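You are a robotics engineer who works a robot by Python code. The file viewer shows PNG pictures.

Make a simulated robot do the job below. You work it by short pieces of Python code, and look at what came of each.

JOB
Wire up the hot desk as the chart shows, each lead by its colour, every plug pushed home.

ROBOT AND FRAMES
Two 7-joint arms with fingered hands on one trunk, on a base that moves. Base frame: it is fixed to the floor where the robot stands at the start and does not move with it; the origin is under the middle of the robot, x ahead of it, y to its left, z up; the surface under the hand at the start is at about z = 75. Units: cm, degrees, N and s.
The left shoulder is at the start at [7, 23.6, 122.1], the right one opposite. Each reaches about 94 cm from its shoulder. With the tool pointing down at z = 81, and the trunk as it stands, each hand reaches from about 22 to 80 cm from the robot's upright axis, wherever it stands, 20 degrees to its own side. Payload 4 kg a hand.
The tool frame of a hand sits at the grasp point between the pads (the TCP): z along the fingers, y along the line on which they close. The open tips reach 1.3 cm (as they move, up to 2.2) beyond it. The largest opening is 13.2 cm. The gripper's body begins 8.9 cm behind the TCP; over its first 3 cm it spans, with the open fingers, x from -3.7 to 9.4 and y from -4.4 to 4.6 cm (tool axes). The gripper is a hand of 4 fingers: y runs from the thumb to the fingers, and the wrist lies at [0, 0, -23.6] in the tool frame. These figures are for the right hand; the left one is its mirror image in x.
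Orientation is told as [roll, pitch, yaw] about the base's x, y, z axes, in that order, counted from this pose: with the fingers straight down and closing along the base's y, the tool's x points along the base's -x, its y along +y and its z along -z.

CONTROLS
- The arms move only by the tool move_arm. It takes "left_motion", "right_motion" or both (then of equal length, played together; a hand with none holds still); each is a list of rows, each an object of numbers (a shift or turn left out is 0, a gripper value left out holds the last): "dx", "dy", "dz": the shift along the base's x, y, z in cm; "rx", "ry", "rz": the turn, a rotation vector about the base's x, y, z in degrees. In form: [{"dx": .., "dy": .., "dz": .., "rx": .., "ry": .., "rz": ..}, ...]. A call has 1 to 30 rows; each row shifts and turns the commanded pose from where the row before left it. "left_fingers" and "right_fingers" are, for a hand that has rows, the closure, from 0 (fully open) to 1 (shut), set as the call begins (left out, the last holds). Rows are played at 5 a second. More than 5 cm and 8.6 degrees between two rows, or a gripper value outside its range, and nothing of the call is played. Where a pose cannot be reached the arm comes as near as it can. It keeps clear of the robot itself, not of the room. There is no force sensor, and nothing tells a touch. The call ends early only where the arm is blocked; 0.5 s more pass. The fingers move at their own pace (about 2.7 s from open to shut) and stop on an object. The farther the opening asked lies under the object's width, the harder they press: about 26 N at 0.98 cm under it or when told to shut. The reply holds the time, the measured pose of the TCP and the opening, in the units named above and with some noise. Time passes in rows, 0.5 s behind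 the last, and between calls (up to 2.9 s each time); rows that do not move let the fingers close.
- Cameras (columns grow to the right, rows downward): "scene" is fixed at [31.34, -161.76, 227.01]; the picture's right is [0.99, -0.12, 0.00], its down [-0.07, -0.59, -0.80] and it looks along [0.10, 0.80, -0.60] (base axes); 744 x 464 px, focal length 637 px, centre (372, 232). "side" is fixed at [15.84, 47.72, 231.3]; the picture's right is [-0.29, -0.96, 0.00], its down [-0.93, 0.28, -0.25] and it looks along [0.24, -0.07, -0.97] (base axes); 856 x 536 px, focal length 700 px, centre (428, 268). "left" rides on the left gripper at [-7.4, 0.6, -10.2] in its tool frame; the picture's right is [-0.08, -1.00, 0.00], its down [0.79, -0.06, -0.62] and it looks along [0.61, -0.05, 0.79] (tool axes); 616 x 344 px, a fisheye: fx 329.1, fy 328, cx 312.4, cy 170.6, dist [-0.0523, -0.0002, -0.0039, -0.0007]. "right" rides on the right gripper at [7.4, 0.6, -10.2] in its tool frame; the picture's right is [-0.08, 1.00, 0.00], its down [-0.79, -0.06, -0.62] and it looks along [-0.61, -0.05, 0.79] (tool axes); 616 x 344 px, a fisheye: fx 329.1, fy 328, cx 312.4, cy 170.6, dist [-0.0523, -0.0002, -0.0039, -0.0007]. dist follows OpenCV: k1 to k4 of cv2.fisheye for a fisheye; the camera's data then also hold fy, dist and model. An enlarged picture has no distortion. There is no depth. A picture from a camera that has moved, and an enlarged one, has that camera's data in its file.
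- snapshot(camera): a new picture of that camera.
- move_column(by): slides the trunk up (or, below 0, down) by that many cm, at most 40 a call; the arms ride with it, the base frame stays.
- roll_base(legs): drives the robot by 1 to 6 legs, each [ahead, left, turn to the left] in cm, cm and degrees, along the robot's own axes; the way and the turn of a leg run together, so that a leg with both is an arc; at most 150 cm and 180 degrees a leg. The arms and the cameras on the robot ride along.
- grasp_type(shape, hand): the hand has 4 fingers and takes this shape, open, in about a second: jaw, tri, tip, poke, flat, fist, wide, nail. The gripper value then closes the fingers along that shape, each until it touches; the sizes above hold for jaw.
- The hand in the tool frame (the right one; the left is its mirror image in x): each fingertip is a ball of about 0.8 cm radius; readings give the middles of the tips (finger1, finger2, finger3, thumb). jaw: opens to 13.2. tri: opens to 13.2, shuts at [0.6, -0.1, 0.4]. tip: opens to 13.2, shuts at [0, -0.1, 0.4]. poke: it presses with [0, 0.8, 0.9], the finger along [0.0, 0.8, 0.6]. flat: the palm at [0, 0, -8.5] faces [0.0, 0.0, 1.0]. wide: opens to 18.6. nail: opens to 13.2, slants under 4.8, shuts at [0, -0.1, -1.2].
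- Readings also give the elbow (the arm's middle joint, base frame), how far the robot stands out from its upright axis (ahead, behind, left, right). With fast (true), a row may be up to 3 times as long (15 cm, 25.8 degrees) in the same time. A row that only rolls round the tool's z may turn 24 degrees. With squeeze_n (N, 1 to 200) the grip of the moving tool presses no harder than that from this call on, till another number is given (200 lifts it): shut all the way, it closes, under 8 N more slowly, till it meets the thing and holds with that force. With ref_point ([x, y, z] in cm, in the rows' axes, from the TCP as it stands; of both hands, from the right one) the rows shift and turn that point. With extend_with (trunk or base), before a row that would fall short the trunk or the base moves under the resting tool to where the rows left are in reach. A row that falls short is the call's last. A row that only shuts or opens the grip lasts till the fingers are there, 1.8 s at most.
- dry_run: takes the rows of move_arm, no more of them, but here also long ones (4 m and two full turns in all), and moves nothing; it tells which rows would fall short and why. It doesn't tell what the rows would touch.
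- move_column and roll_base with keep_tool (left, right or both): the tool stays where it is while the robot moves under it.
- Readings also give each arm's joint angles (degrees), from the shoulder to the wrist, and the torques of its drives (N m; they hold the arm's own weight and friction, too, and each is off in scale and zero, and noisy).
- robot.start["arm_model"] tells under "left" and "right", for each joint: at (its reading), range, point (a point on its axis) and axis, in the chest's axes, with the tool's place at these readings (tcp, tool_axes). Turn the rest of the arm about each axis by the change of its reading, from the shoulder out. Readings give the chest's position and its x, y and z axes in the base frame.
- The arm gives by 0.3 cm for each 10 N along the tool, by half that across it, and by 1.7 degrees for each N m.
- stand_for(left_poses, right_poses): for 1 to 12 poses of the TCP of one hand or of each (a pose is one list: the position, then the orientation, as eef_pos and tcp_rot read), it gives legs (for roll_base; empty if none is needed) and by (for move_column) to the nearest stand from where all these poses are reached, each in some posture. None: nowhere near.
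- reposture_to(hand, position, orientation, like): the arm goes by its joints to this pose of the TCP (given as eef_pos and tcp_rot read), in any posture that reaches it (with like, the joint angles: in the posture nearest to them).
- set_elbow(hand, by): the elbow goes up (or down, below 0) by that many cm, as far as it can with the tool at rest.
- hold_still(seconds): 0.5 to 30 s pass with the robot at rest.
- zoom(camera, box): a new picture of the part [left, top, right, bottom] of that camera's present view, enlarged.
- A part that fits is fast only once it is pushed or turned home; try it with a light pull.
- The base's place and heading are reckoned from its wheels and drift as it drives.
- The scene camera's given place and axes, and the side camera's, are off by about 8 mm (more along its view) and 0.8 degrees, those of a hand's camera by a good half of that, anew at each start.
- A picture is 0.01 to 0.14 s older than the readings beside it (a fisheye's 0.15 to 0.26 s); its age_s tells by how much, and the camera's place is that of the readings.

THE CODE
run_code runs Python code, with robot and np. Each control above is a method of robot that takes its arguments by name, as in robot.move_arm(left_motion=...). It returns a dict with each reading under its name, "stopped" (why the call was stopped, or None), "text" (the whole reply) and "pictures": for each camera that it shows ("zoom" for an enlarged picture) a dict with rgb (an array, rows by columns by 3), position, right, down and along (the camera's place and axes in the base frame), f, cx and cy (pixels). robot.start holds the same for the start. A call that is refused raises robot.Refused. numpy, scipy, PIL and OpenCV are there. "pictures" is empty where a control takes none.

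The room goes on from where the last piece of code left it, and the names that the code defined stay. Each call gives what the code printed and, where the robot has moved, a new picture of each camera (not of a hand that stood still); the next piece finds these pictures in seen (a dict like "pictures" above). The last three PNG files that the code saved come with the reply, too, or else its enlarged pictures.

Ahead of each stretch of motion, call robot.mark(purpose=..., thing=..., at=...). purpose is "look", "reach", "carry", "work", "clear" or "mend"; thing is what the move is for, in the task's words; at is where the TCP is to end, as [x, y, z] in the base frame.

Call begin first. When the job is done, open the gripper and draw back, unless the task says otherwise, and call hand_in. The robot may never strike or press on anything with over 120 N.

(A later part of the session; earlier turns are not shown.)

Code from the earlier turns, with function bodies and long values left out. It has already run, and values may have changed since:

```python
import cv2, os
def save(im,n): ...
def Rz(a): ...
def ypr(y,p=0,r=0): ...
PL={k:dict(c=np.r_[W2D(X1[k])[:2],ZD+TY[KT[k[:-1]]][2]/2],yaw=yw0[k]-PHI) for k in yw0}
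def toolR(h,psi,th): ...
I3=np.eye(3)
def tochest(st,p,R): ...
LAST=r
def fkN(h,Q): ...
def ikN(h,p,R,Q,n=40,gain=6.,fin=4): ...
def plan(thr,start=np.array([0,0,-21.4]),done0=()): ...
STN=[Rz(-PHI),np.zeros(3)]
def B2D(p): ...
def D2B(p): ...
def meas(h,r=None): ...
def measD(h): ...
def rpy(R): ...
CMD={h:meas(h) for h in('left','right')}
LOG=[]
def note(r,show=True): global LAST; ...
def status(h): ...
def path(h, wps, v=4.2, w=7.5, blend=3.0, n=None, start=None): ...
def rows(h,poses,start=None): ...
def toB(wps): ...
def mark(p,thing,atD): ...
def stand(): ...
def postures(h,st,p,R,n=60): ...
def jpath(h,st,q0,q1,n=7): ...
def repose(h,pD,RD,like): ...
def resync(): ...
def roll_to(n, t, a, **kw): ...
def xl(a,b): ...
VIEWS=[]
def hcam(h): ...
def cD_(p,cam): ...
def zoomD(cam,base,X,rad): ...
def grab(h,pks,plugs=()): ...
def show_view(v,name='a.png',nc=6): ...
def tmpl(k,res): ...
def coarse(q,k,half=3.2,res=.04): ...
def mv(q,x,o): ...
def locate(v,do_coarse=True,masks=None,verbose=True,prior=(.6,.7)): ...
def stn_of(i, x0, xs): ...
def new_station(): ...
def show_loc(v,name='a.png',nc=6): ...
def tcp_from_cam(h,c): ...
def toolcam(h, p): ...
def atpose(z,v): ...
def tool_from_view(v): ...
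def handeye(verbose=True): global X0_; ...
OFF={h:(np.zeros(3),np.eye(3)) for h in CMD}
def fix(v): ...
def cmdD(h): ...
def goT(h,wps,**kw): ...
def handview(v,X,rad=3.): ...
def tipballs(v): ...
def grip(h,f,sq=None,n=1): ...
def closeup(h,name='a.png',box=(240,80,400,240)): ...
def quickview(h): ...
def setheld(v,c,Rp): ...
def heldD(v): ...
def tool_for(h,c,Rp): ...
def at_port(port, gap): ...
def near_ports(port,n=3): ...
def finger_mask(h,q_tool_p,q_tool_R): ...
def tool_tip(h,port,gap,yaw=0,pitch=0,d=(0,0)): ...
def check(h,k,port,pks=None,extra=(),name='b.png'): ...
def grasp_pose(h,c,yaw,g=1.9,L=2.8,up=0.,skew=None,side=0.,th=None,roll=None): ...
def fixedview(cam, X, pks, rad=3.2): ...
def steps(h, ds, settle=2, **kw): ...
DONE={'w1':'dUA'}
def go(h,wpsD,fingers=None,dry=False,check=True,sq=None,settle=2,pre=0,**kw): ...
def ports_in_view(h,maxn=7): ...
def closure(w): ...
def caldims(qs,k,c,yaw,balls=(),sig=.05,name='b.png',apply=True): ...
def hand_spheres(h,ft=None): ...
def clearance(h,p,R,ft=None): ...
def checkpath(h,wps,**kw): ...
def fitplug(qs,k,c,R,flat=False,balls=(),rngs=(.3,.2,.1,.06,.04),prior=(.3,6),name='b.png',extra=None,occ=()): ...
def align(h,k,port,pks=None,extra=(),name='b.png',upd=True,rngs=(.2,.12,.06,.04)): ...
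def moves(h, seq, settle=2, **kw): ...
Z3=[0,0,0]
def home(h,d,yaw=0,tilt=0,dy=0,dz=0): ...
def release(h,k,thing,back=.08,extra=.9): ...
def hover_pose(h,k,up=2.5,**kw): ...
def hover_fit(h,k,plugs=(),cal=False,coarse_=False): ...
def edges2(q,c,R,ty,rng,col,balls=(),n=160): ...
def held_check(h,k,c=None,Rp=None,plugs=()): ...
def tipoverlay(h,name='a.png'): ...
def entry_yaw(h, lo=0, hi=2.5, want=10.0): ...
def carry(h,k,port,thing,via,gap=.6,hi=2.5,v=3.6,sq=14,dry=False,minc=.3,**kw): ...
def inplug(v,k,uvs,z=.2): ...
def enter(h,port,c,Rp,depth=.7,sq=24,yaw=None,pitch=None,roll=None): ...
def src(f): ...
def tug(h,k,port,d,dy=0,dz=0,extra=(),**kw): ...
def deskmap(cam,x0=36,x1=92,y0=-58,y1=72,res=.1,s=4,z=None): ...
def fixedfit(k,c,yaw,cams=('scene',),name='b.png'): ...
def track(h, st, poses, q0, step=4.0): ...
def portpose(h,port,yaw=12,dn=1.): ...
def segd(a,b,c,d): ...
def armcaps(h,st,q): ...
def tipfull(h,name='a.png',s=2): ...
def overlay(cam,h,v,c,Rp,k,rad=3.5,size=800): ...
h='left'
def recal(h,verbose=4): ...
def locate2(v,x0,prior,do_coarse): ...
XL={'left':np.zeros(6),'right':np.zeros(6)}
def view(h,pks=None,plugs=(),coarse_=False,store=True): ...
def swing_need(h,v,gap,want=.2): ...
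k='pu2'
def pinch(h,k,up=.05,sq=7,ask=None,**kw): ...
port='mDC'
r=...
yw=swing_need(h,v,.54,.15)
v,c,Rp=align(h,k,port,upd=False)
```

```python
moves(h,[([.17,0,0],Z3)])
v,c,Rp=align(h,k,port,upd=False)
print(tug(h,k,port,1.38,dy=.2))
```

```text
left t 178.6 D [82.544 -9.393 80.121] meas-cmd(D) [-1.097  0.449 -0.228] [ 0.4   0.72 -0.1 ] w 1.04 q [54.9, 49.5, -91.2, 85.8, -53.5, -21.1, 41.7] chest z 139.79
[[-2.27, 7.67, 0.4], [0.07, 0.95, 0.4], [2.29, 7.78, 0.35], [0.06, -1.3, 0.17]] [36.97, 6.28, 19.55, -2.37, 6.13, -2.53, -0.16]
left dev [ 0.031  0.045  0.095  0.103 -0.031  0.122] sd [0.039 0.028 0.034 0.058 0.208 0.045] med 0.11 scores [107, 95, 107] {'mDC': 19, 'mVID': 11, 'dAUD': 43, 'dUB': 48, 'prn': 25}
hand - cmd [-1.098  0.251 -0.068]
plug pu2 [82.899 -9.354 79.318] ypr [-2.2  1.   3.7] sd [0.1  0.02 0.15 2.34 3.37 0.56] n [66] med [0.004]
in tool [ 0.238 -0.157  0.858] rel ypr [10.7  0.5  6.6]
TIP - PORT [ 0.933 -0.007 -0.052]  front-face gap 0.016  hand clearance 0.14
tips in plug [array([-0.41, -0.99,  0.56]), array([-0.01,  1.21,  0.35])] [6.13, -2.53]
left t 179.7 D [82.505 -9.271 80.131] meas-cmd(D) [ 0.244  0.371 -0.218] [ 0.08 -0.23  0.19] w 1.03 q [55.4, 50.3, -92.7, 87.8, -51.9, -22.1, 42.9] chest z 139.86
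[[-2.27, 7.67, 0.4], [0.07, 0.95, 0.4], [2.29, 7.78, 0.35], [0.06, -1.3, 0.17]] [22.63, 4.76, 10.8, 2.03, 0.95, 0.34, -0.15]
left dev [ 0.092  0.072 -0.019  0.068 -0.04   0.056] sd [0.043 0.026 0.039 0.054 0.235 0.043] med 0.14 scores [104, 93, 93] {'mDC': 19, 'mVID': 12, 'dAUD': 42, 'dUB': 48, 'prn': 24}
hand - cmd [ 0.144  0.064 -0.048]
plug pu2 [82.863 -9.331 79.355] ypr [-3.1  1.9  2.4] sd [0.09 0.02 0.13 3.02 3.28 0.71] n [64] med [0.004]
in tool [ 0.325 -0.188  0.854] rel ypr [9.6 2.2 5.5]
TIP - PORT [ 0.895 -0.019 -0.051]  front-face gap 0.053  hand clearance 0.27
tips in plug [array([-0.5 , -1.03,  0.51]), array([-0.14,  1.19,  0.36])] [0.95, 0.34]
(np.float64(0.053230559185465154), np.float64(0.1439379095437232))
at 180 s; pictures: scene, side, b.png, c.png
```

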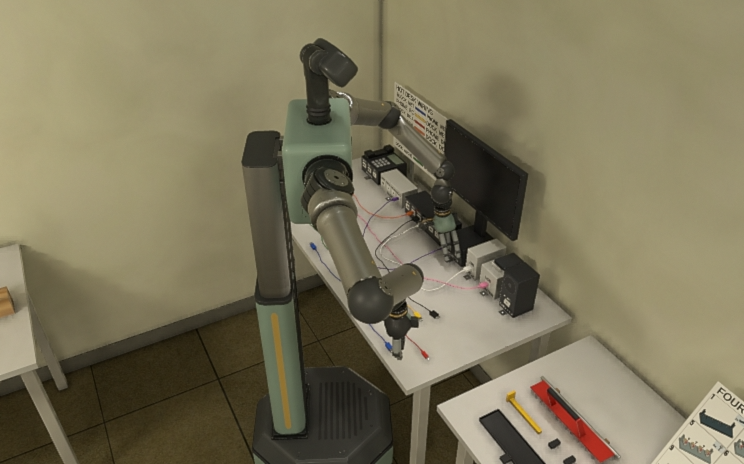

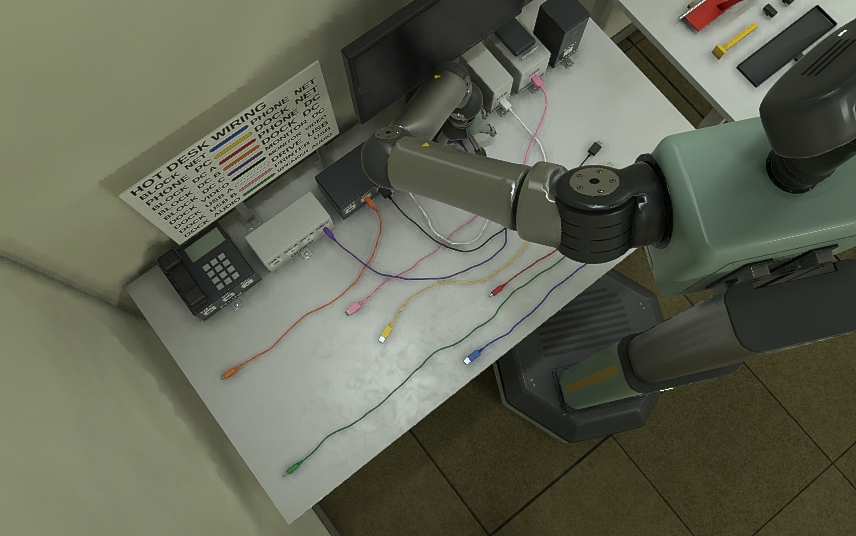

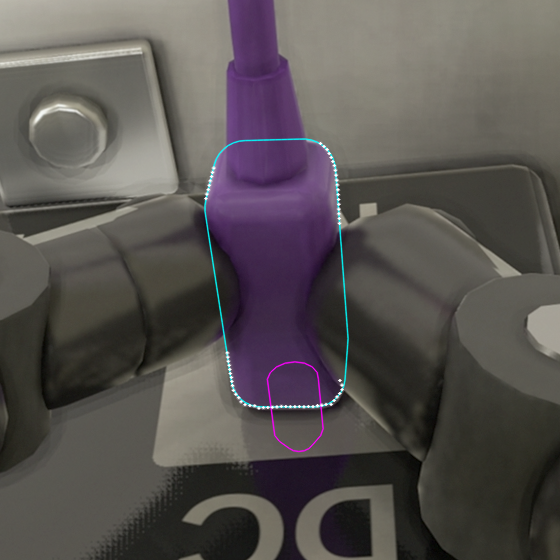

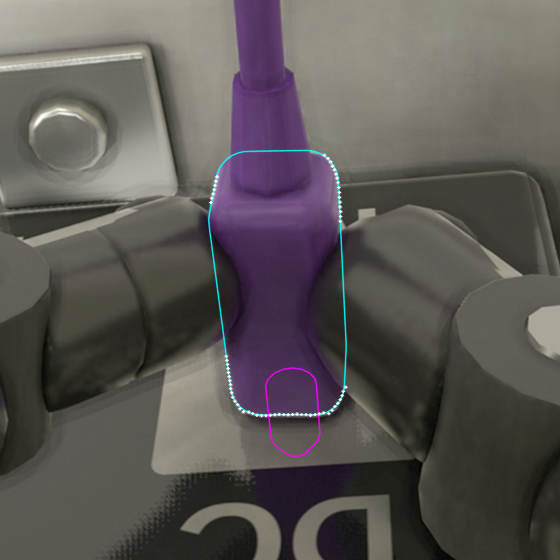

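```python
DONE['pu2']='mDC'
a,Pside=deskmap('side'); b,Pscene=deskmap('scene'); save(np.vstack([a,b]),'a.png')
ims=[fixedfit('bk2',[61.6,-34.6],-85,cams=('scene','side')),fixedfit('pk1',[66.2,33.7],90,cams=('side',)),fixedfit('y1',[57.1,31.2],113,cams=('side',)),fixedfit('o1',[71.2,64],88,cams=('side','scene'))]
save(np.hstack([cv2.resize(i,None,fx=.45,fy=.45) for i in ims]),'b.png')
```

```text
plug bk2 [ 61.874 -34.683  75.713] ypr [-77.8  -0.    0. ] sd [0.01 0.01 0.   0.05 0.05 0.53] n [117, 144] med [0.017, 0.016]
plug pk1 [66.061 33.678 75.692] ypr [90.2  0.  -0. ] sd [0.01 0.02 0.   0.05 0.05 0.64] n [118] med [0.007]
plug y1 [57.173 31.176 75.777] ypr [110.7  -0.    0. ] sd [0.01 0.02 0.   0.05 0.05 0.62] n [116] med [0.004]
plug o1 [71.139 63.937 75.749] ypr [87.9  0.  -0. ] sd [0.01 0.02 0.   0.05 0.05 0.69] n [138, 0] med [0.01, None]
at 180 s; pictures: a.png, b.png
```

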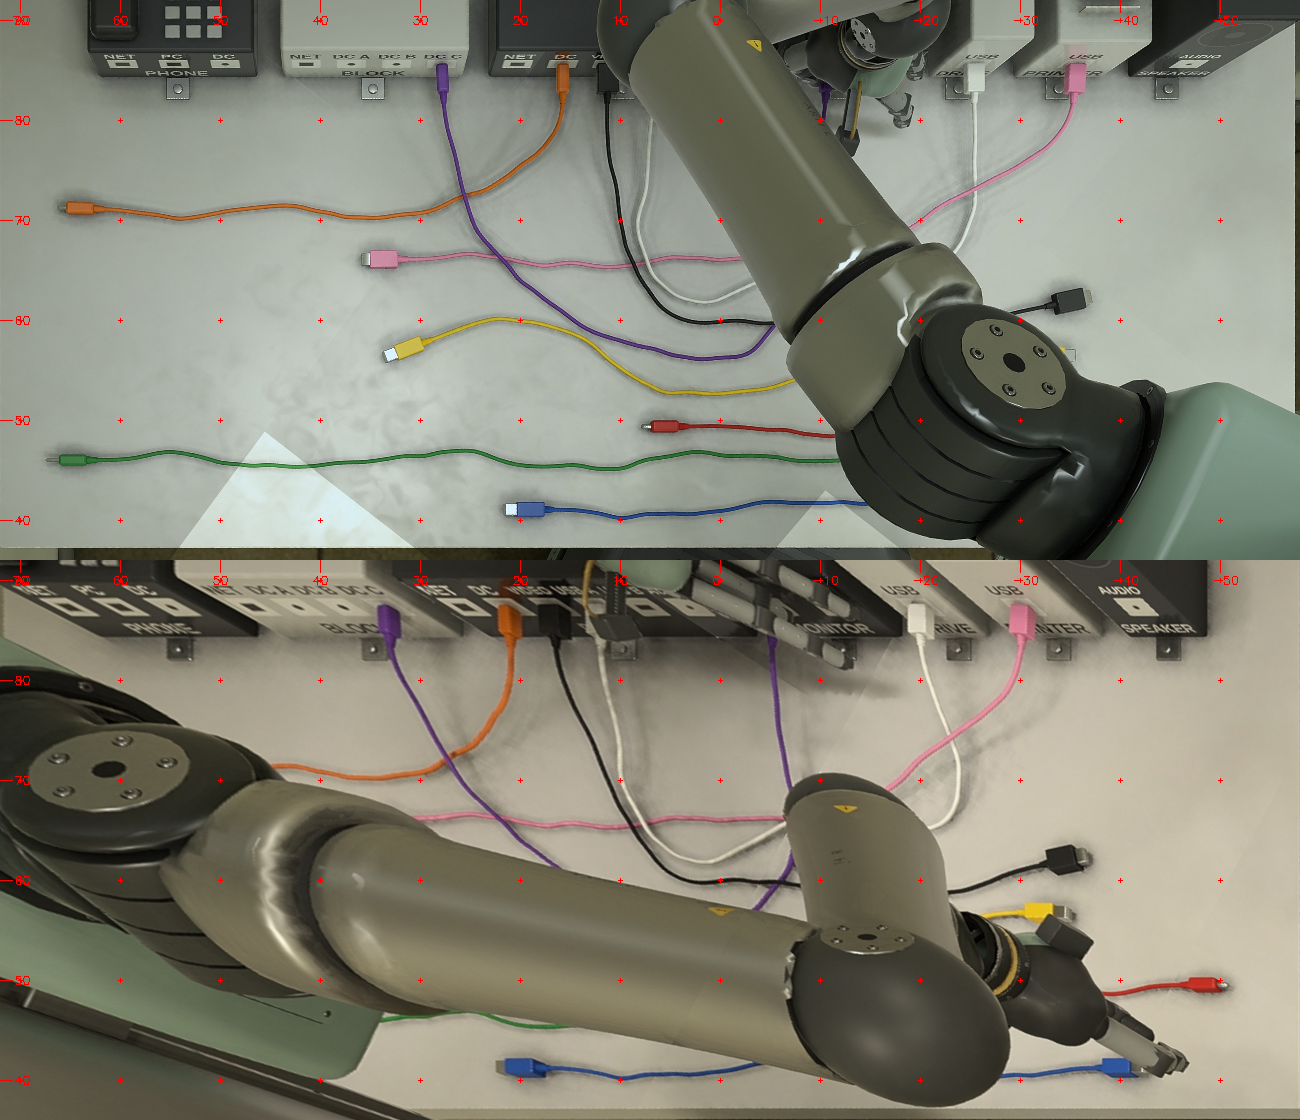

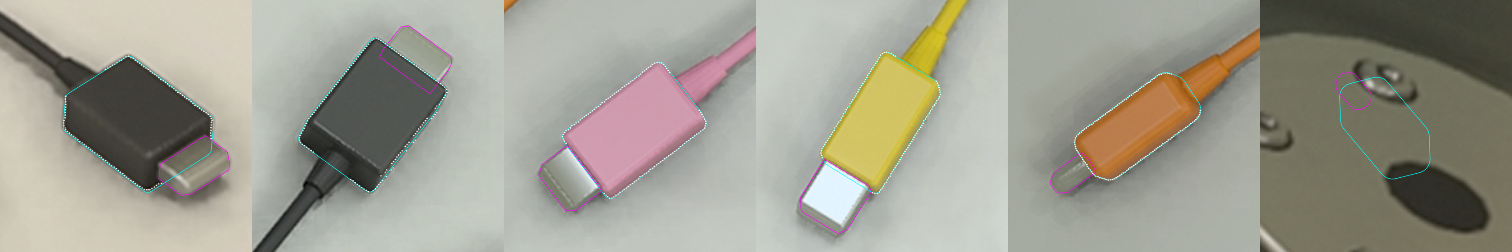

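```python
G=lambda h,k,c=None,y=None:grasp_pose(h,PL[k]['c'] if c is None else np.array(c+[75.7]),PL[k]['yaw'] if y is None else y)
TASK={'right':[('bk2',G('right','bk2')),('mVID',portpose('right','mVID')),('y2',G('right','y2')),('dNET',portpose('right','dNET')),('g2',G('right','g2')),('spk',portpose('right','spk')),('r2*',G('right','r2',[50.5,7],-110)),('bA',portpose('right','bA'))],
'left':[('pk1',G('left','pk1')),('dUB',portpose('left','dUB')),('o1',G('left','o1')),('bB',portpose('left','bB')),('y1',G('left','y1')),('pPC',portpose('left','pPC')),('r1',G('left','r1')),('pDC',portpose('left','pDC')),('r2*',G('left','r2',[50.5,9],-110)),('bA',portpose('left','bA')),('g1*',G('left','g1',[46.5,30],95)),('dAUD',portpose('left','dAUD')),('bl1',G('left','bl1')),('pNET',portpose('left','pNET')),('bl2*',G('left','bl2',[44,16],-110)),('bNET',portpose('left','bNET'))]}
def reachtab(st):
    s=''
    for h in TASK:
        for nm,(p,R) in TASK[h]:
            Q=np.array([[60,40,-100,90,-55,-25,q7] for q7 in(-60,50,140)]+[[60,0,-110,70,-60,-20,q7] for q7 in(-60,50,140)],float); pc,Rc=tochest(st,p,R)
            Q,e,m,pts=ikN(h,pc,Rc,Q,50,8); m=np.where(e<.1,m,-e); i=m.argmax(); el=Rz(st[2])@pts[i,3]+[st[0],st[1],0]
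            s+=f' {nm}:{m[i]:.0f}'+(f'(e{el[1]:.0f})' if el[1]>62 else '')
        s+=' |'
    print(st,s)
for st in([30,6,5,17.6],[30,6,5,10],[32,6,5,12],[30,8,5,8],[31,5,10,10],[28,6,5,5],[32,8,8,10]): reachtab(st)
```

```text
[30, 6, 5, 17.6]  bk2:41 mVID:34 y2:34 dNET:8 g2:25 spk:39 r2*:23 bA:-21 | pk1:31 dUB:15 o1:41 bB:33 y1:24 pPC:37 r1:25 pDC:37 r2*:28 bA:34 g1*:27 dAUD:7 bl1:29 pNET:36 bl2*:31 bNET:35 |
[30, 6, 5, 10]  bk2:28 mVID:30 y2:21 dNET:11 g2:6 spk:33 r2*:15 bA:-20 | pk1:23 dUB:17 o1:34 bB:30 y1:8 pPC:32 r1:9 pDC:31 r2*:22 bA:30 g1*:13 dAUD:11 bl1:8 pNET:32 bl2*:17 bNET:30 |
[32, 6, 5, 12]  bk2:29 mVID:31 y2:23 dNET:12 g2:14 spk:36 r2*:14 bA:-21 | pk1:25 dUB:18 o1:37 bB:30 y1:12 pPC:33 r1:9 pDC:33 r2*:22 bA:31 g1*:16 dAUD:12 bl1:18 pNET:33 bl2*:20 bNET:32 |
[30, 8, 5, 8]  bk2:27 mVID:28 y2:20 dNET:15 g2:7 spk:32 r2*:15 bA:-16 | pk1:21 dUB:14 o1:31(e64) bB:29 y1:-0 pPC:30 r1:6 pDC:30 r2*:21 bA:29 g1*:-1 dAUD:8 bl1:8 pNET:30 bl2*:15 bNET:30 |
[31, 5, 10, 10]  bk2:24 mVID:30 y2:18 dNET:16 g2:3 spk:35 r2*:15 bA:-18 | pk1:23 dUB:13 o1:33 bB:30 y1:10 pPC:31 r1:7 pDC:31 r2*:22 bA:30 g1*:14 dAUD:6 bl1:8 pNET:31 bl2*:17 bNET:30 |
[28, 6, 5, 5]  bk2:24 mVID:26 y2:16 dNET:10 g2:2 spk:28 r2*:15 bA:-20 | pk1:20 dUB:17 o1:28 bB:27 y1:-0 pPC:28 r1:8 pDC:28 r2*:22 bA:27 g1*:-1 dAUD:10 bl1:8 pNET:28 bl2*:10 bNET:27 |
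[32, 8, 8, 10]  bk2:26 mVID:30 y2:20 dNET:19 g2:9 spk:35 r2*:14 bA:-12 | pk1:22 dUB:13 o1:33(e64) bB:30 y1:2 pPC:31 r1:4 pDC:31 r2*:20 bA:30 g1*:2 dAUD:5 bl1:7 pNET:32 bl2*:18 bNET:30 |
at 180 s; pictures: none, as the robot has not moved
```

```python
release(h,'pu2','purple lead',extra=.8)
p,R=cmdD(h); pD=np.array([75.,-9.5,89.]); RD=toolR(h,0,8); mark('clear','purple lead',pD)
wp=[(p+[-.8,0,2.8],R),(pD,RD)]
if checkpath(h,wp,blend=1.8)>.1:
    r=goT(h,wp,blend=1.8,settle=0)
    if r and not r['stopped']:
        mark('reach','pink lead: free plug',PL['pk1']['c']+[0,0,3])
        roll_to(30,6,4.5); new_station(); OFF['right']=(np.zeros(3),I3.copy()); OFF['left']=(np.zeros(3),I3.copy())
        print(measD('left')[0],measD('right')[0])
```

```text
opened to 1.96
clearance [0.7 2.2 4.9 6.7 7.5]
left t 182.9 D [75.264 -9.629 88.955] meas-cmd(D) [ 0.29   0.066 -0.166] [-0.11 -0.44 -0.17] w 2.12 q [58.1, 54.6, -88.7, 113.0, -71.5, -34.2, 78.5] chest z 139.81
   elbow [ 71.  18. 128.]
stand [29.977  5.48   4.896 17.78 ] t 185.2
[69.617 36.087 88.777] [ 58.808 -23.638  91.208]
at 185 s; pictures: scene, right, left, side
```

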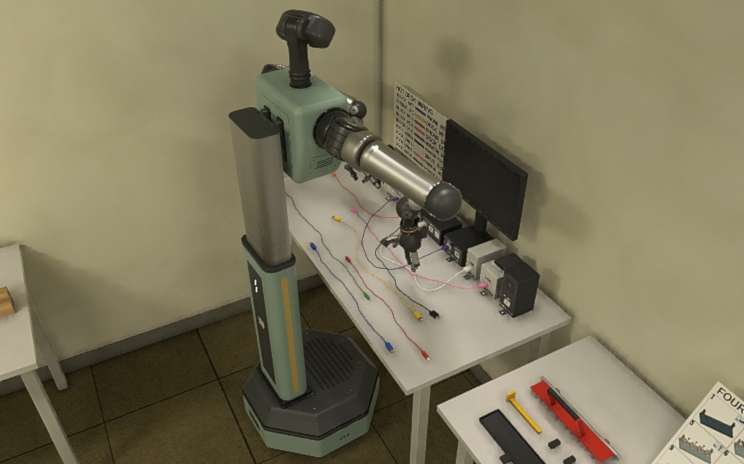

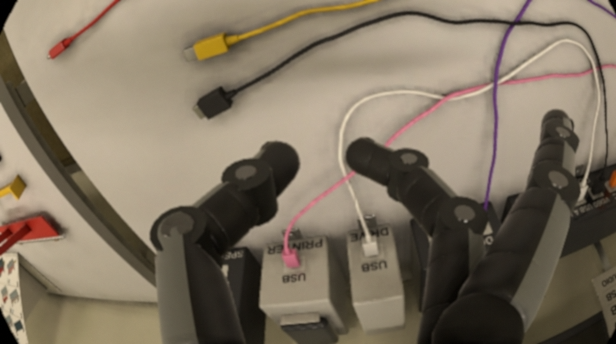

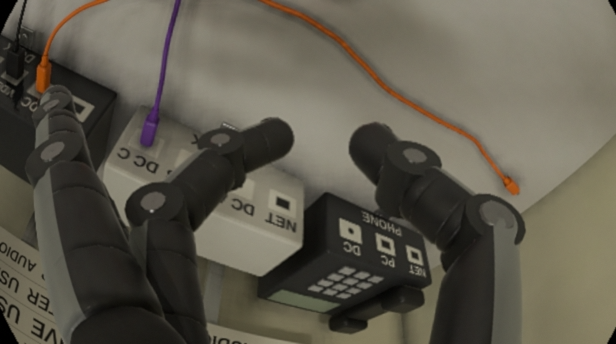

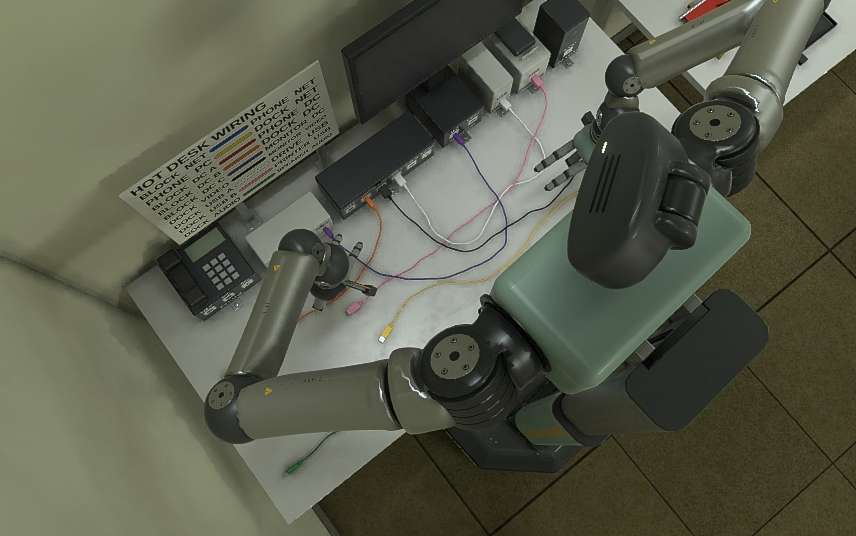

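```python
note(robot.hold_still(seconds=.5)); XL['left']=np.zeros(6); XL['right']=np.zeros(6)
v=view('left',pks=['bNET','pDC','pPC','pNET','bC','dNET'],plugs=['o1'],coarse_=True); VIEWS.append(v); handeye(verbose=False)
v=view('right',pks=['prn','drv'],plugs=['y2','r2'],coarse_=True); VIEWS.append(v); handeye(verbose=12); resync(); print(stand())
def robust_cmd(h,n=1):
    # the commanded pose after a base move, from the mean of the last two readings
    ps=[np.array(L[h+'_eef_pos']) for L in LOG[-2:]]; CMD[h]=(np.mean(ps,0),CMD[h][1])
st=stand()
track('left',st,[(n,p) for n,p in TASK['left']],LAST['left_joint angles']); track('right',st,TASK['right'][:6],LAST['right_joint angles'])
```

```text
left dev [ 0.351 -0.438  0.076  0.082  0.145 -0.471] sd [0.053 0.04  0.057 0.061 0.139 0.06 ] med 0.13 scores [253, 49] {'bNET': 47, 'pDC': 46, 'pPC': 48, 'pNET': 47, 'bC': 28, 'dNET': 31, 'o1': 102}
right dev [ 0.011  0.155  0.09  -0.033  0.154 -0.102] sd [0.048 0.07  0.069 0.141 0.103 0.05 ] med 0.08 scores [233, 233] {'prn': 23, 'drv': 23, 'y2': 108, 'r2': 103}
L [-0.336  0.205  0.827  0.122 -0.178 -0.015] sd [0.03  0.031 0.028] 
R [-0.435 -0.208 -0.954  0.359 -0.226 -0.172] sd [0.035 0.039 0.034] 
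tilt,z [ 0.009 -0.03   0.245] sd [0.049 0.06  0.062] station [ 0.087 -0.08  -0.506]
   right 1 91.0 [-0.154 -0.054 -0.147 -0.004 -0.02  -0.082]
   right 1 101.1 [ 0.129 -0.146  0.053  0.114  0.077  0.063]
   right 1 109.0 [ 0.067  0.026 -0.078  0.036 -0.086  0.028]
   left 2 124.4 [-0.061 -0.115 -0.008 -0.027 -0.113  0.096]
   left 2 130.1 [-0.097 -0.263  0.024 -0.017  0.025  0.13 ]
   left 2 137.3 [-0.074  0.044  0.027 -0.008 -0.327  0.048]
   left 2 141.6 [ 0.057  0.104  0.067  0.057 -0.149  0.028]
   left 2 147.8 [ 0.116 -0.051  0.074  0.042 -0.156  0.027]
   left 2 155.2 [-0.03   0.122  0.017 -0.042 -0.03  -0.168]
   left 2 174.8 [ 0.034  0.11  -0.011  0.029 -0.02   0.034]
   left 3 185.7 [ 0.002 -0.061  0.065  0.071  0.116  0.023]
   right 3 185.7 [ 0.035  0.067  0.073 -0.023  0.131 -0.047]
[30.06  5.39  4.39 17.79]
pk1    [ 46.  45. -91.  95. -58. -37. 115.] err 0.0 margin 26 elbow [ 52.  53. 121.]
dUB    [  65.   -8. -108.   46.  -59.  -12.   39.] err 0.0 margin 15 elbow [ 66.  24. 125.]
o1     [ 53.  58. -97.  61. -45.  -4.  76.] err 0.0 margin 39 elbow [ 49.  58. 127.]
bB     [  68.   31. -110.   71.  -51.  -10.   23.] err 0.0 margin 33 elbow [ 62.  47. 128.]
y1     [ 41.  47. -94. 106. -60. -45. 144.] err 0.0 margin 24 elbow [ 50.  54. 120.]
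pPC    [  68.   43. -112.   52.  -45.    8.    0.] err 0.0 margin 35 elbow [ 58.  53. 129.]
r1     [  35.    5. -100.   92.  -83.  -58.  165.] err 0.0 margin 1 elbow [ 54.  31. 111.]
pDC    [  72.   41. -118.   61.  -43.    5.   10.] err 0.0 margin 29 elbow [ 59.  52. 130.]
r2*    [  58.   11. -125.  104.  -51.  -36.  -39.] err 0.0 margin 22 elbow [ 63.  36. 120.]
bA     [ 62.  36. -98.  68. -54. -13.  13.] err 0.0 margin 30 elbow [ 60.  49. 126.]
g1*    [ 26.  53. -93. 117. -47. -60. 121.] err 0.0 margin 27 elbow [ 43.  56. 119.]
dAUD   [  61.  -18. -103.   31.  -60.  -14.   32.] err 0.0 margin 5 elbow [ 64.  18. 124.]
bl1    [  29.   30. -105.  113.  -70.  -69.  154.] err 0.0 margin 14 elbow [ 48.  45. 112.]
pNET   [  69.   41. -121.   43.  -41.   19.   -0.] err 0.0 margin 26 elbow [ 59.  52. 129.]
bl2*   [  51.   26. -125.  114.  -46.  -48.  -50.] err 0.0 margin 22 elbow [ 58.  44. 118.]
bNET   [ 61.  40. -94.  65. -55. -11.   6.] err 0.0 margin 29 elbow [ 58.  51. 126.]
bk2    [  49.   70. -109.  104.  -33.  -29.   93.] err 0.0 margin 38 elbow [ 51. -49. 130.]
mVID   [  68.   37. -110.   80.  -50.  -15.   34.] err 0.0 margin 34 elbow [ 67. -34. 128.]
y2     [  40.   72. -105.  110.  -32.  -36.  107.] err 0.0 margin 34 elbow [ 49. -49. 129.]
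dNET   [  61.  -23. -119.   14.  -58.    3.   43.] err 7.12 margin 0 elbow [ 63.   0. 124.]
g2     [  33.   49. -109.  119.  -42.  -63.  132.] err 0.0 margin 25 elbow [ 53. -41. 119.]
spk    [  67.   57. -115.   61.  -40.    8.    4.] err 0.0 margin 32 elbow [ 60. -44. 130.]
at 186 s; pictures: scene, side, 1142_zoom.png, 1143_zoom.png, 1144_zoom.png
```

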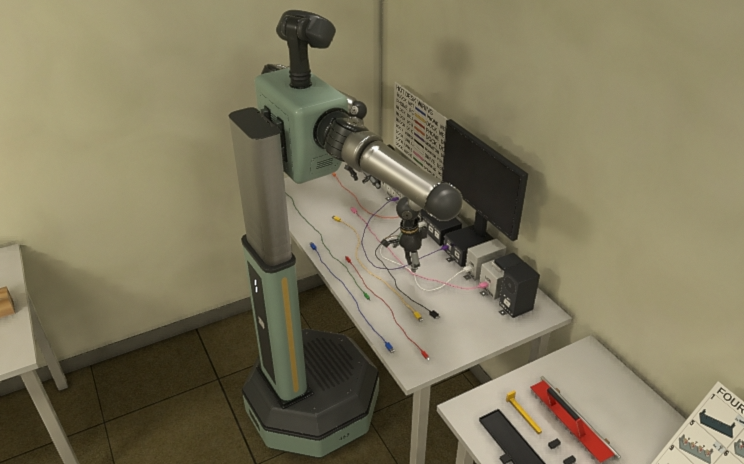

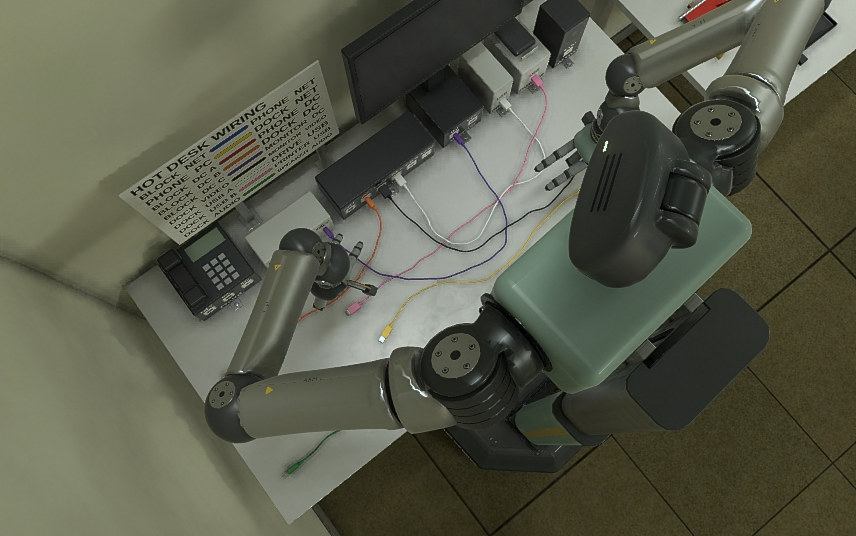

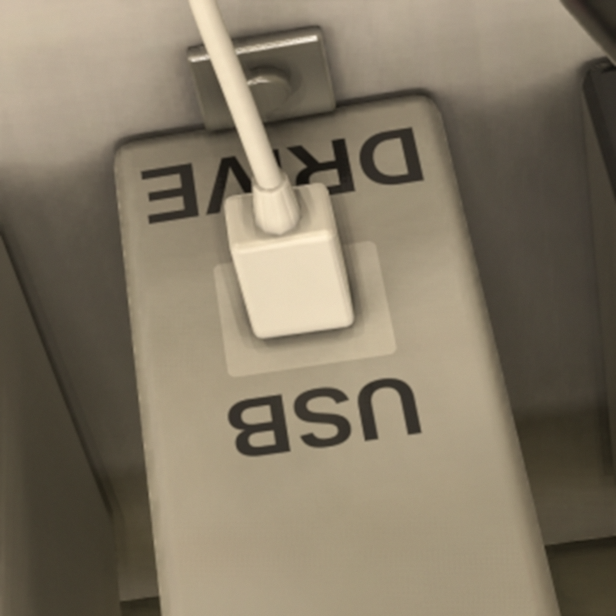

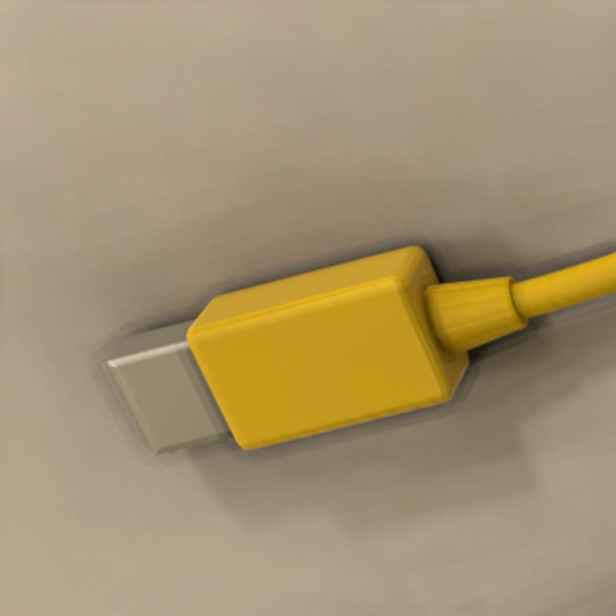

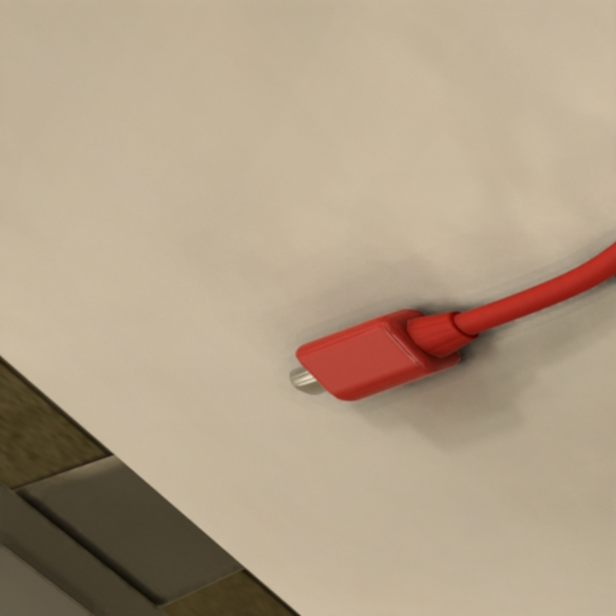

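```python
def dry(h,wps):
    t=robot.dry_run(**{h+'_motion':rows(h,toB(wps))})['text']; print(h,t); return t
up=lambda pr,z:(pr[0]+[0,0,z],pr[1])
T=dict(TASK['right']); TL=dict(TASK['left'])
dry('right',[T['y2'],(np.array([66.,-5,84]),toolR('right',-40,5)),(np.array([76.,19,81]),T['dNET'][1]),T['dNET']])
dry('left',[TL['pk1'],(np.array([72.,15,84]),toolR('left',30,5)),TL['dUB'],up(TL['dUB'],5),TL['g1*'],(np.array([68.,10,84]),toolR('left',30,5)),TL['dAUD']])
dry('left',[TL['y1'],TL['pPC'],up(TL['r1'],8),TL['r1'],up(TL['r1'],8),TL['pDC'],TL['r2*'],TL['bA'],TL['bl1'],TL['pNET'],TL['bl2*'],TL['bNET']])
print(robot.stand_for(right_poses=[[*map(float,D2B(T['dNET'][0])),*map(float,rpy(STN[0].T@T['dNET'][1]))]])['text'])
```

```text
right right hand would fall short: row 4 (row 4: the arm would meet the robot's body; short by 0.8 cm and 0.0 degrees; another posture of the arm reaches the last pose; with extend_with the robot looks for a place from which the rows are in reach)
right fingertips at the last pose, as now bent (base frame): [[62.3, 56.7, 80.9], [69.0, 51.0, 79.4], [66.0, 59.3, 81.3], [71.0, 48.0, 79.5]]
left every row is in reach
left fingertips at the last pose, as now bent (base frame): [[77.5, 18.8, 80.8], [78.4, 27.5, 79.3], [82.0, 19.8, 81.0], [77.8, 31.2, 79.5]]
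Traceback (most recent call last):
  File "code137", line 7, in <module>
    dry('left',[TL['y1'],TL['pPC'],up(TL['r1'],8),TL['r1'],up(TL['r1'],8),TL['pDC'],TL['r2*'],TL['bA'],TL['bl1'],TL['pNET'],TL['bl2*'],TL['bNET']])
    ~~~^^^^^^^^^^^^^^^^^^^^^^^^^^^^^^^^^^^^^^^^^^^^^^^^^^^^^^^^^^^^^^^^^^^^^^^^^^^^^^^^^^^^^^^^^^^^^^^^^^^^^^^^^^^^^^^^^^^^^^^^^^^^^^^^^^^^^^^^^^^^
  File "code137", line 2, in dry
    t=robot.dry_run(**{h+'_motion':rows(h,toB(wps))})['text']; print(h,t); return t
      ~~~~~~~~~~~~~^^^^^^^^^^^^^^^^^^^^^^^^^^^^^^^^^^
Refused: row 11 goes too far
at 186 s; pictures: scene, side
```

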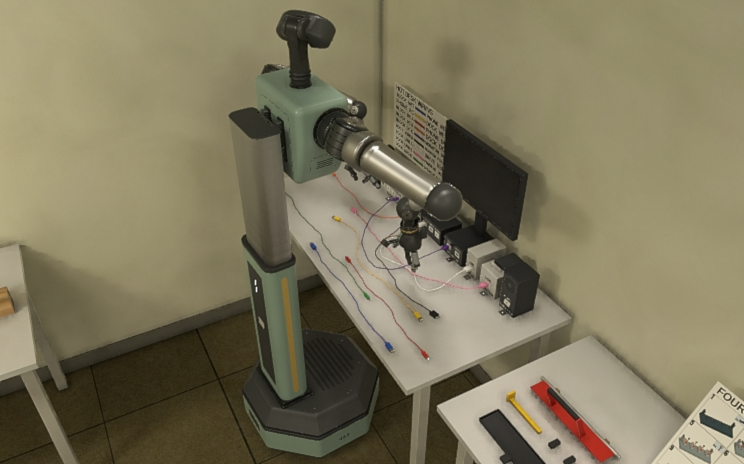

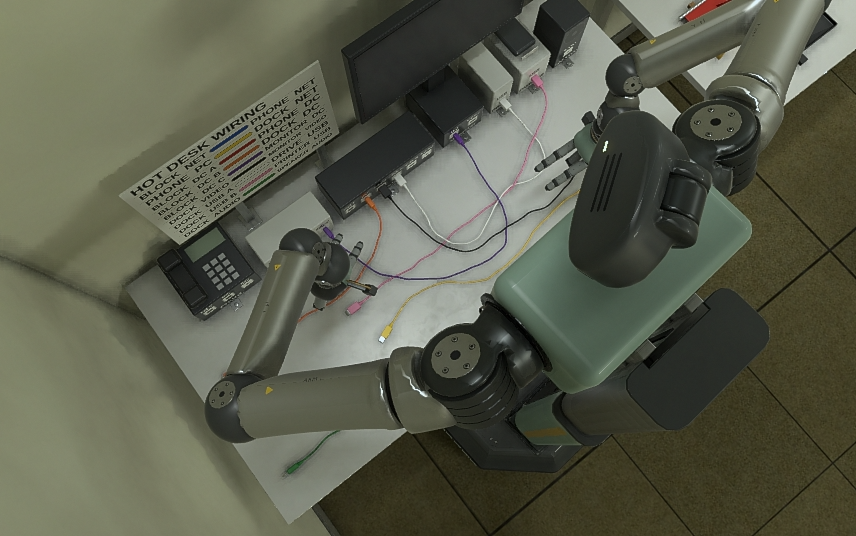

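```python
def hover_fit(h,k,plugs=(),cal=False,coarse_=False,pks=None):
    v=view(h,pks=pks,plugs=plugs,coarse_=coarse_); p,R=tool_from_view(v); print('hand - cmd',p-cmdD(h)[0]); fix(v)
    if 'info' in v and np.sqrt(np.diag(np.linalg.inv(v['info'])))[:3].max()<.12: VIEWS.append(v)
    c0,y0=PL[k]['c'],PL[k]['yaw']
    if cal: c,y=caldims([handview(v,c0)],k,c0,y0,tipballs(v))
    else:
        c,Rp=fitplug([handview(v,c0)],k,c0,ypr(y0),flat=True,balls=tipballs(v),rngs=(.5,.3,.2,.1,.06,.04),prior=(.6,6)); y=np.degrees(np.arctan2(Rp[1,0],Rp[0,0]))
    print('moved by',c-c0,round(y-y0,1)); PL[k]=dict(c=c,yaw=y); return v
h='left'; k='pk1'; GK=dict(g=2.0,skew=14); p,R=cmdD(h); pG,RG=hover_pose(h,k,**GK); mark('reach','pink lead: free plug',pG-[0,0,2.6])
wp=[(pG+[.5,.3,4.],RG),(pG,RG)]
if checkpath(h,wp,blend=1.8)>.1:
    r=goT(h,wp,blend=1.8,fingers=closure(1.7+1.1))
    if r: v=hover_fit(h,k,plugs=['o1'])
```

```text
clearance [8.5 7.9 7.2 6.7 6.4 6.2 6.4 6.7 7.  7.2]
left t 188.3 D [66.286 33.077 78.933] meas-cmd(D) [ 0.143  0.059 -0.039] [0.25 0.12 0.05] w 2.85 q [45.3, 46.6, -88.1, 100.1, -63.2, -39.3, 116.7] chest z 139.93
   elbow [ 53.  54. 122.]
left dev [ 0.018  0.023 -0.018  0.058  0.018  0.006] sd [0.124 0.043 0.086 0.109 0.206 0.172] med 0.05 scores [117, 117, 96] {'bB': 38, 'o1': 99}
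hand - cmd [ 0.129 -0.068 -0.184]
plug pk1 [66.039 33.669 75.691] ypr [90.  0. -0.] sd [0.   0.01 0.   0.05 0.05 0.22] n [141] med [0.003]
moved by [-0.022 -0.009 -0.001] -0.1
at 188 s; pictures: scene, left, side, b.png
```

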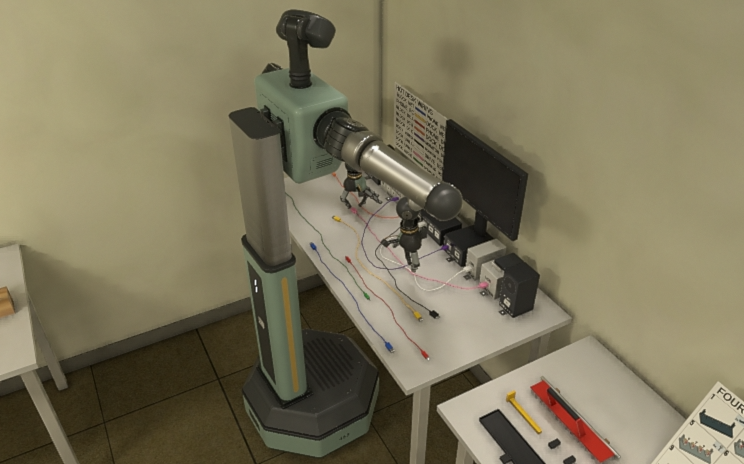

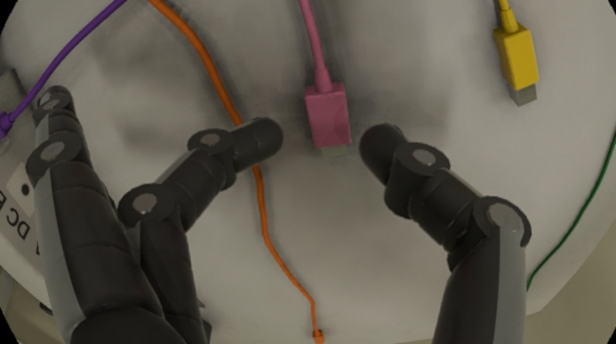

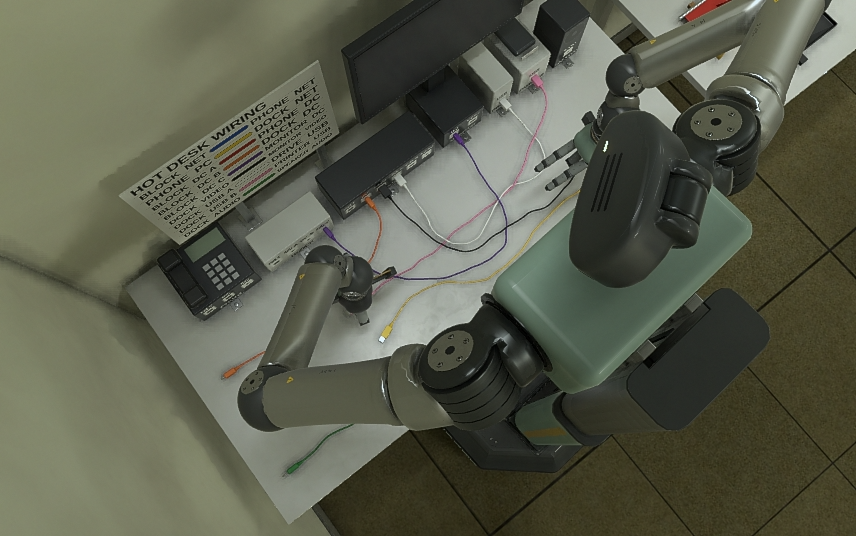

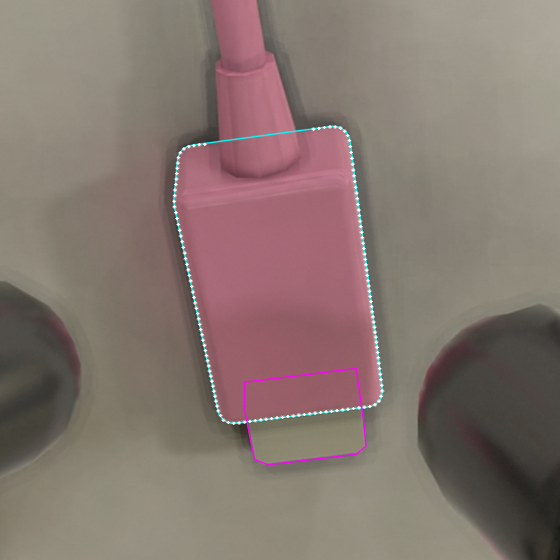

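```python
o=pinch(h,k,up=.05,ask=1.15,**GK)
if o: v,c,Rp=o
```

```text
left t 189.3 D [66.134 33.235 76.783] meas-cmd(D) [0.144 0.159 0.077] [ 0.16  0.15 -0.18] w 2.89 q [43.6, 45.7, -88.7, 96.4, -59.1, -38.7, 112.8] chest z 139.94
   elbow [ 52.  53. 121.]
left t 190.8 D [66.103 33.237 76.753] meas-cmd(D) [0.113 0.161 0.047] [ 0.16  0.15 -0.18] w 1.64 q [43.6, 45.6, -88.7, 96.3, -59.1, -38.7, 112.7] chest z 139.93
[[-2.35, 9.31, -0.43], [0.02, 1.25, 0.42], [2.33, 8.71, -0.12], [0.05, -1.71, 0.32]] [18.38, 5.11, 8.15, 2.05, 0.45, -0.17, -0.01]
[[-2.33, 8.86, -0.09], [0.02, 1.26, 0.47], [2.29, 8.54, 0.1], [0.05, -1.71, 0.32]] 1.59
left dev [-0.14   0.033  0.     0.001  0.005  0.007] sd [0.196 0.119 0.094 0.195 0.198 0.199] med 0.1 scores [24, 24] {'bA': 38}
hand - cmd [ 0.041 -0.05   0.088] tips over desk [1.5, 1.02, 1.7, 1.13]
plug pk1 [66.074 33.666 75.645] ypr [85.9  1.2 -0.2] sd [0.01 0.04 0.06 1.17 0.91 0.32] n [90] med [0.001]
in tool [ 0.582 -0.27   1.013] rel ypr [9.9 0.9 0.7]
tips in plug [array([-0.87, -1.4 ,  0.5 ]), array([-0.32,  1.52,  0.44])]
at 191 s; pictures: scene, left, side, b.png
```

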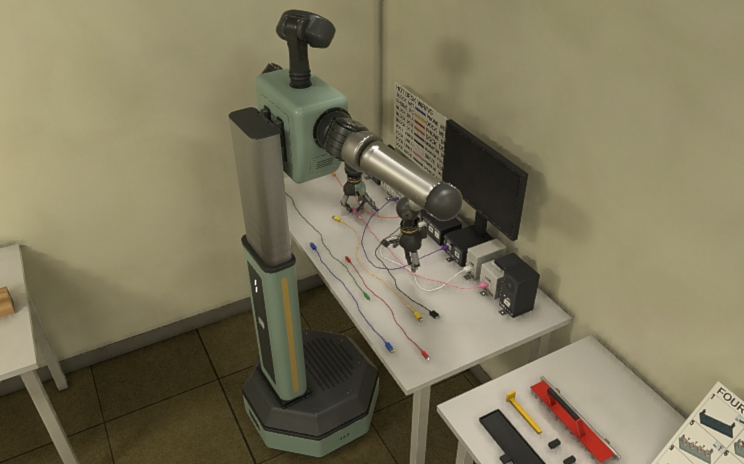

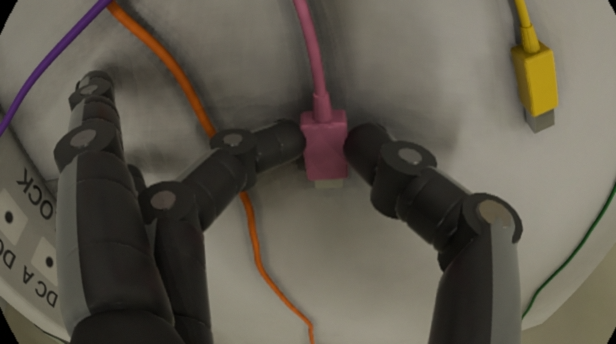

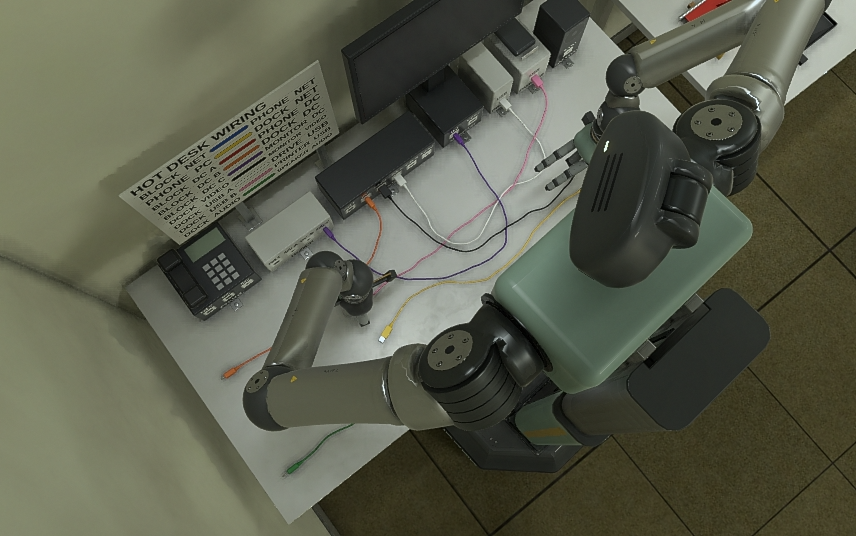

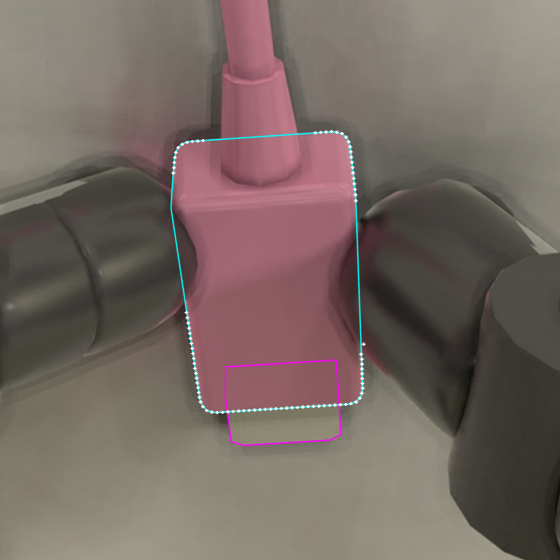

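```python
port='dUB'
r=carry(h,k,port,'pink lead: plug to DOCK USB B',via=[(66.2,33.5,79.,85),(69,27,82.5,55),(72.5,13,83,14),(75.5,1.6,81.6,-5),(78.5,2.9,79.9,-2)])
if r: v,c,Rp=align(h,k,port); VIEWS.append(v)
```

```text
clearance [8.5 8.4 7.9 7.6 7.3 7.2 7.2 7.3 7.6 7.8 8.2 8.6 8.9 8.8 8.8 7.8 5.2 3.  2. ]
left t 196.3 D [80.597  3.061 80.516] meas-cmd(D) [ 0.031 -0.026  0.053] [ 0.01 -0.09  0.13] w 1.47 q [60.2, -1.1, -98.5, 59.2, -61.9, -25.0, 42.2] chest z 139.9
   elbow [ 65.  28. 122.]
left dev [-0.016 -0.137 -0.044  0.119 -0.002 -0.034] sd [0.034 0.026 0.035 0.05  0.18  0.043] med 0.13 scores [115, 114, 114] {'dUB': 42, 'dAUD': 26, 'dNET': 42, 'mVID': 22, 'dVID': 16, 'dDC': 23}
hand - cmd [-0.082 -0.041  0.162]
plug pk1 [81.322  3.06  79.5  ] ypr [-1.9 -0.8  0.5] sd [0.04 0.01 0.06 0.97 1.24 0.36] n [89] med [0.001]
in tool [ 0.584 -0.217  1.004] rel ypr [7.8 0.1 1.6]
TIP - PORT [-0.693 -0.17   0.204]  front-face gap 1.592  hand clearance 1.96
tips in plug [array([-0.8 , -1.37,  0.52]), array([-0.4 ,  1.47,  0.44])] [0.2, -0.08]
at 196 s; pictures: scene, left, side, b.png
```

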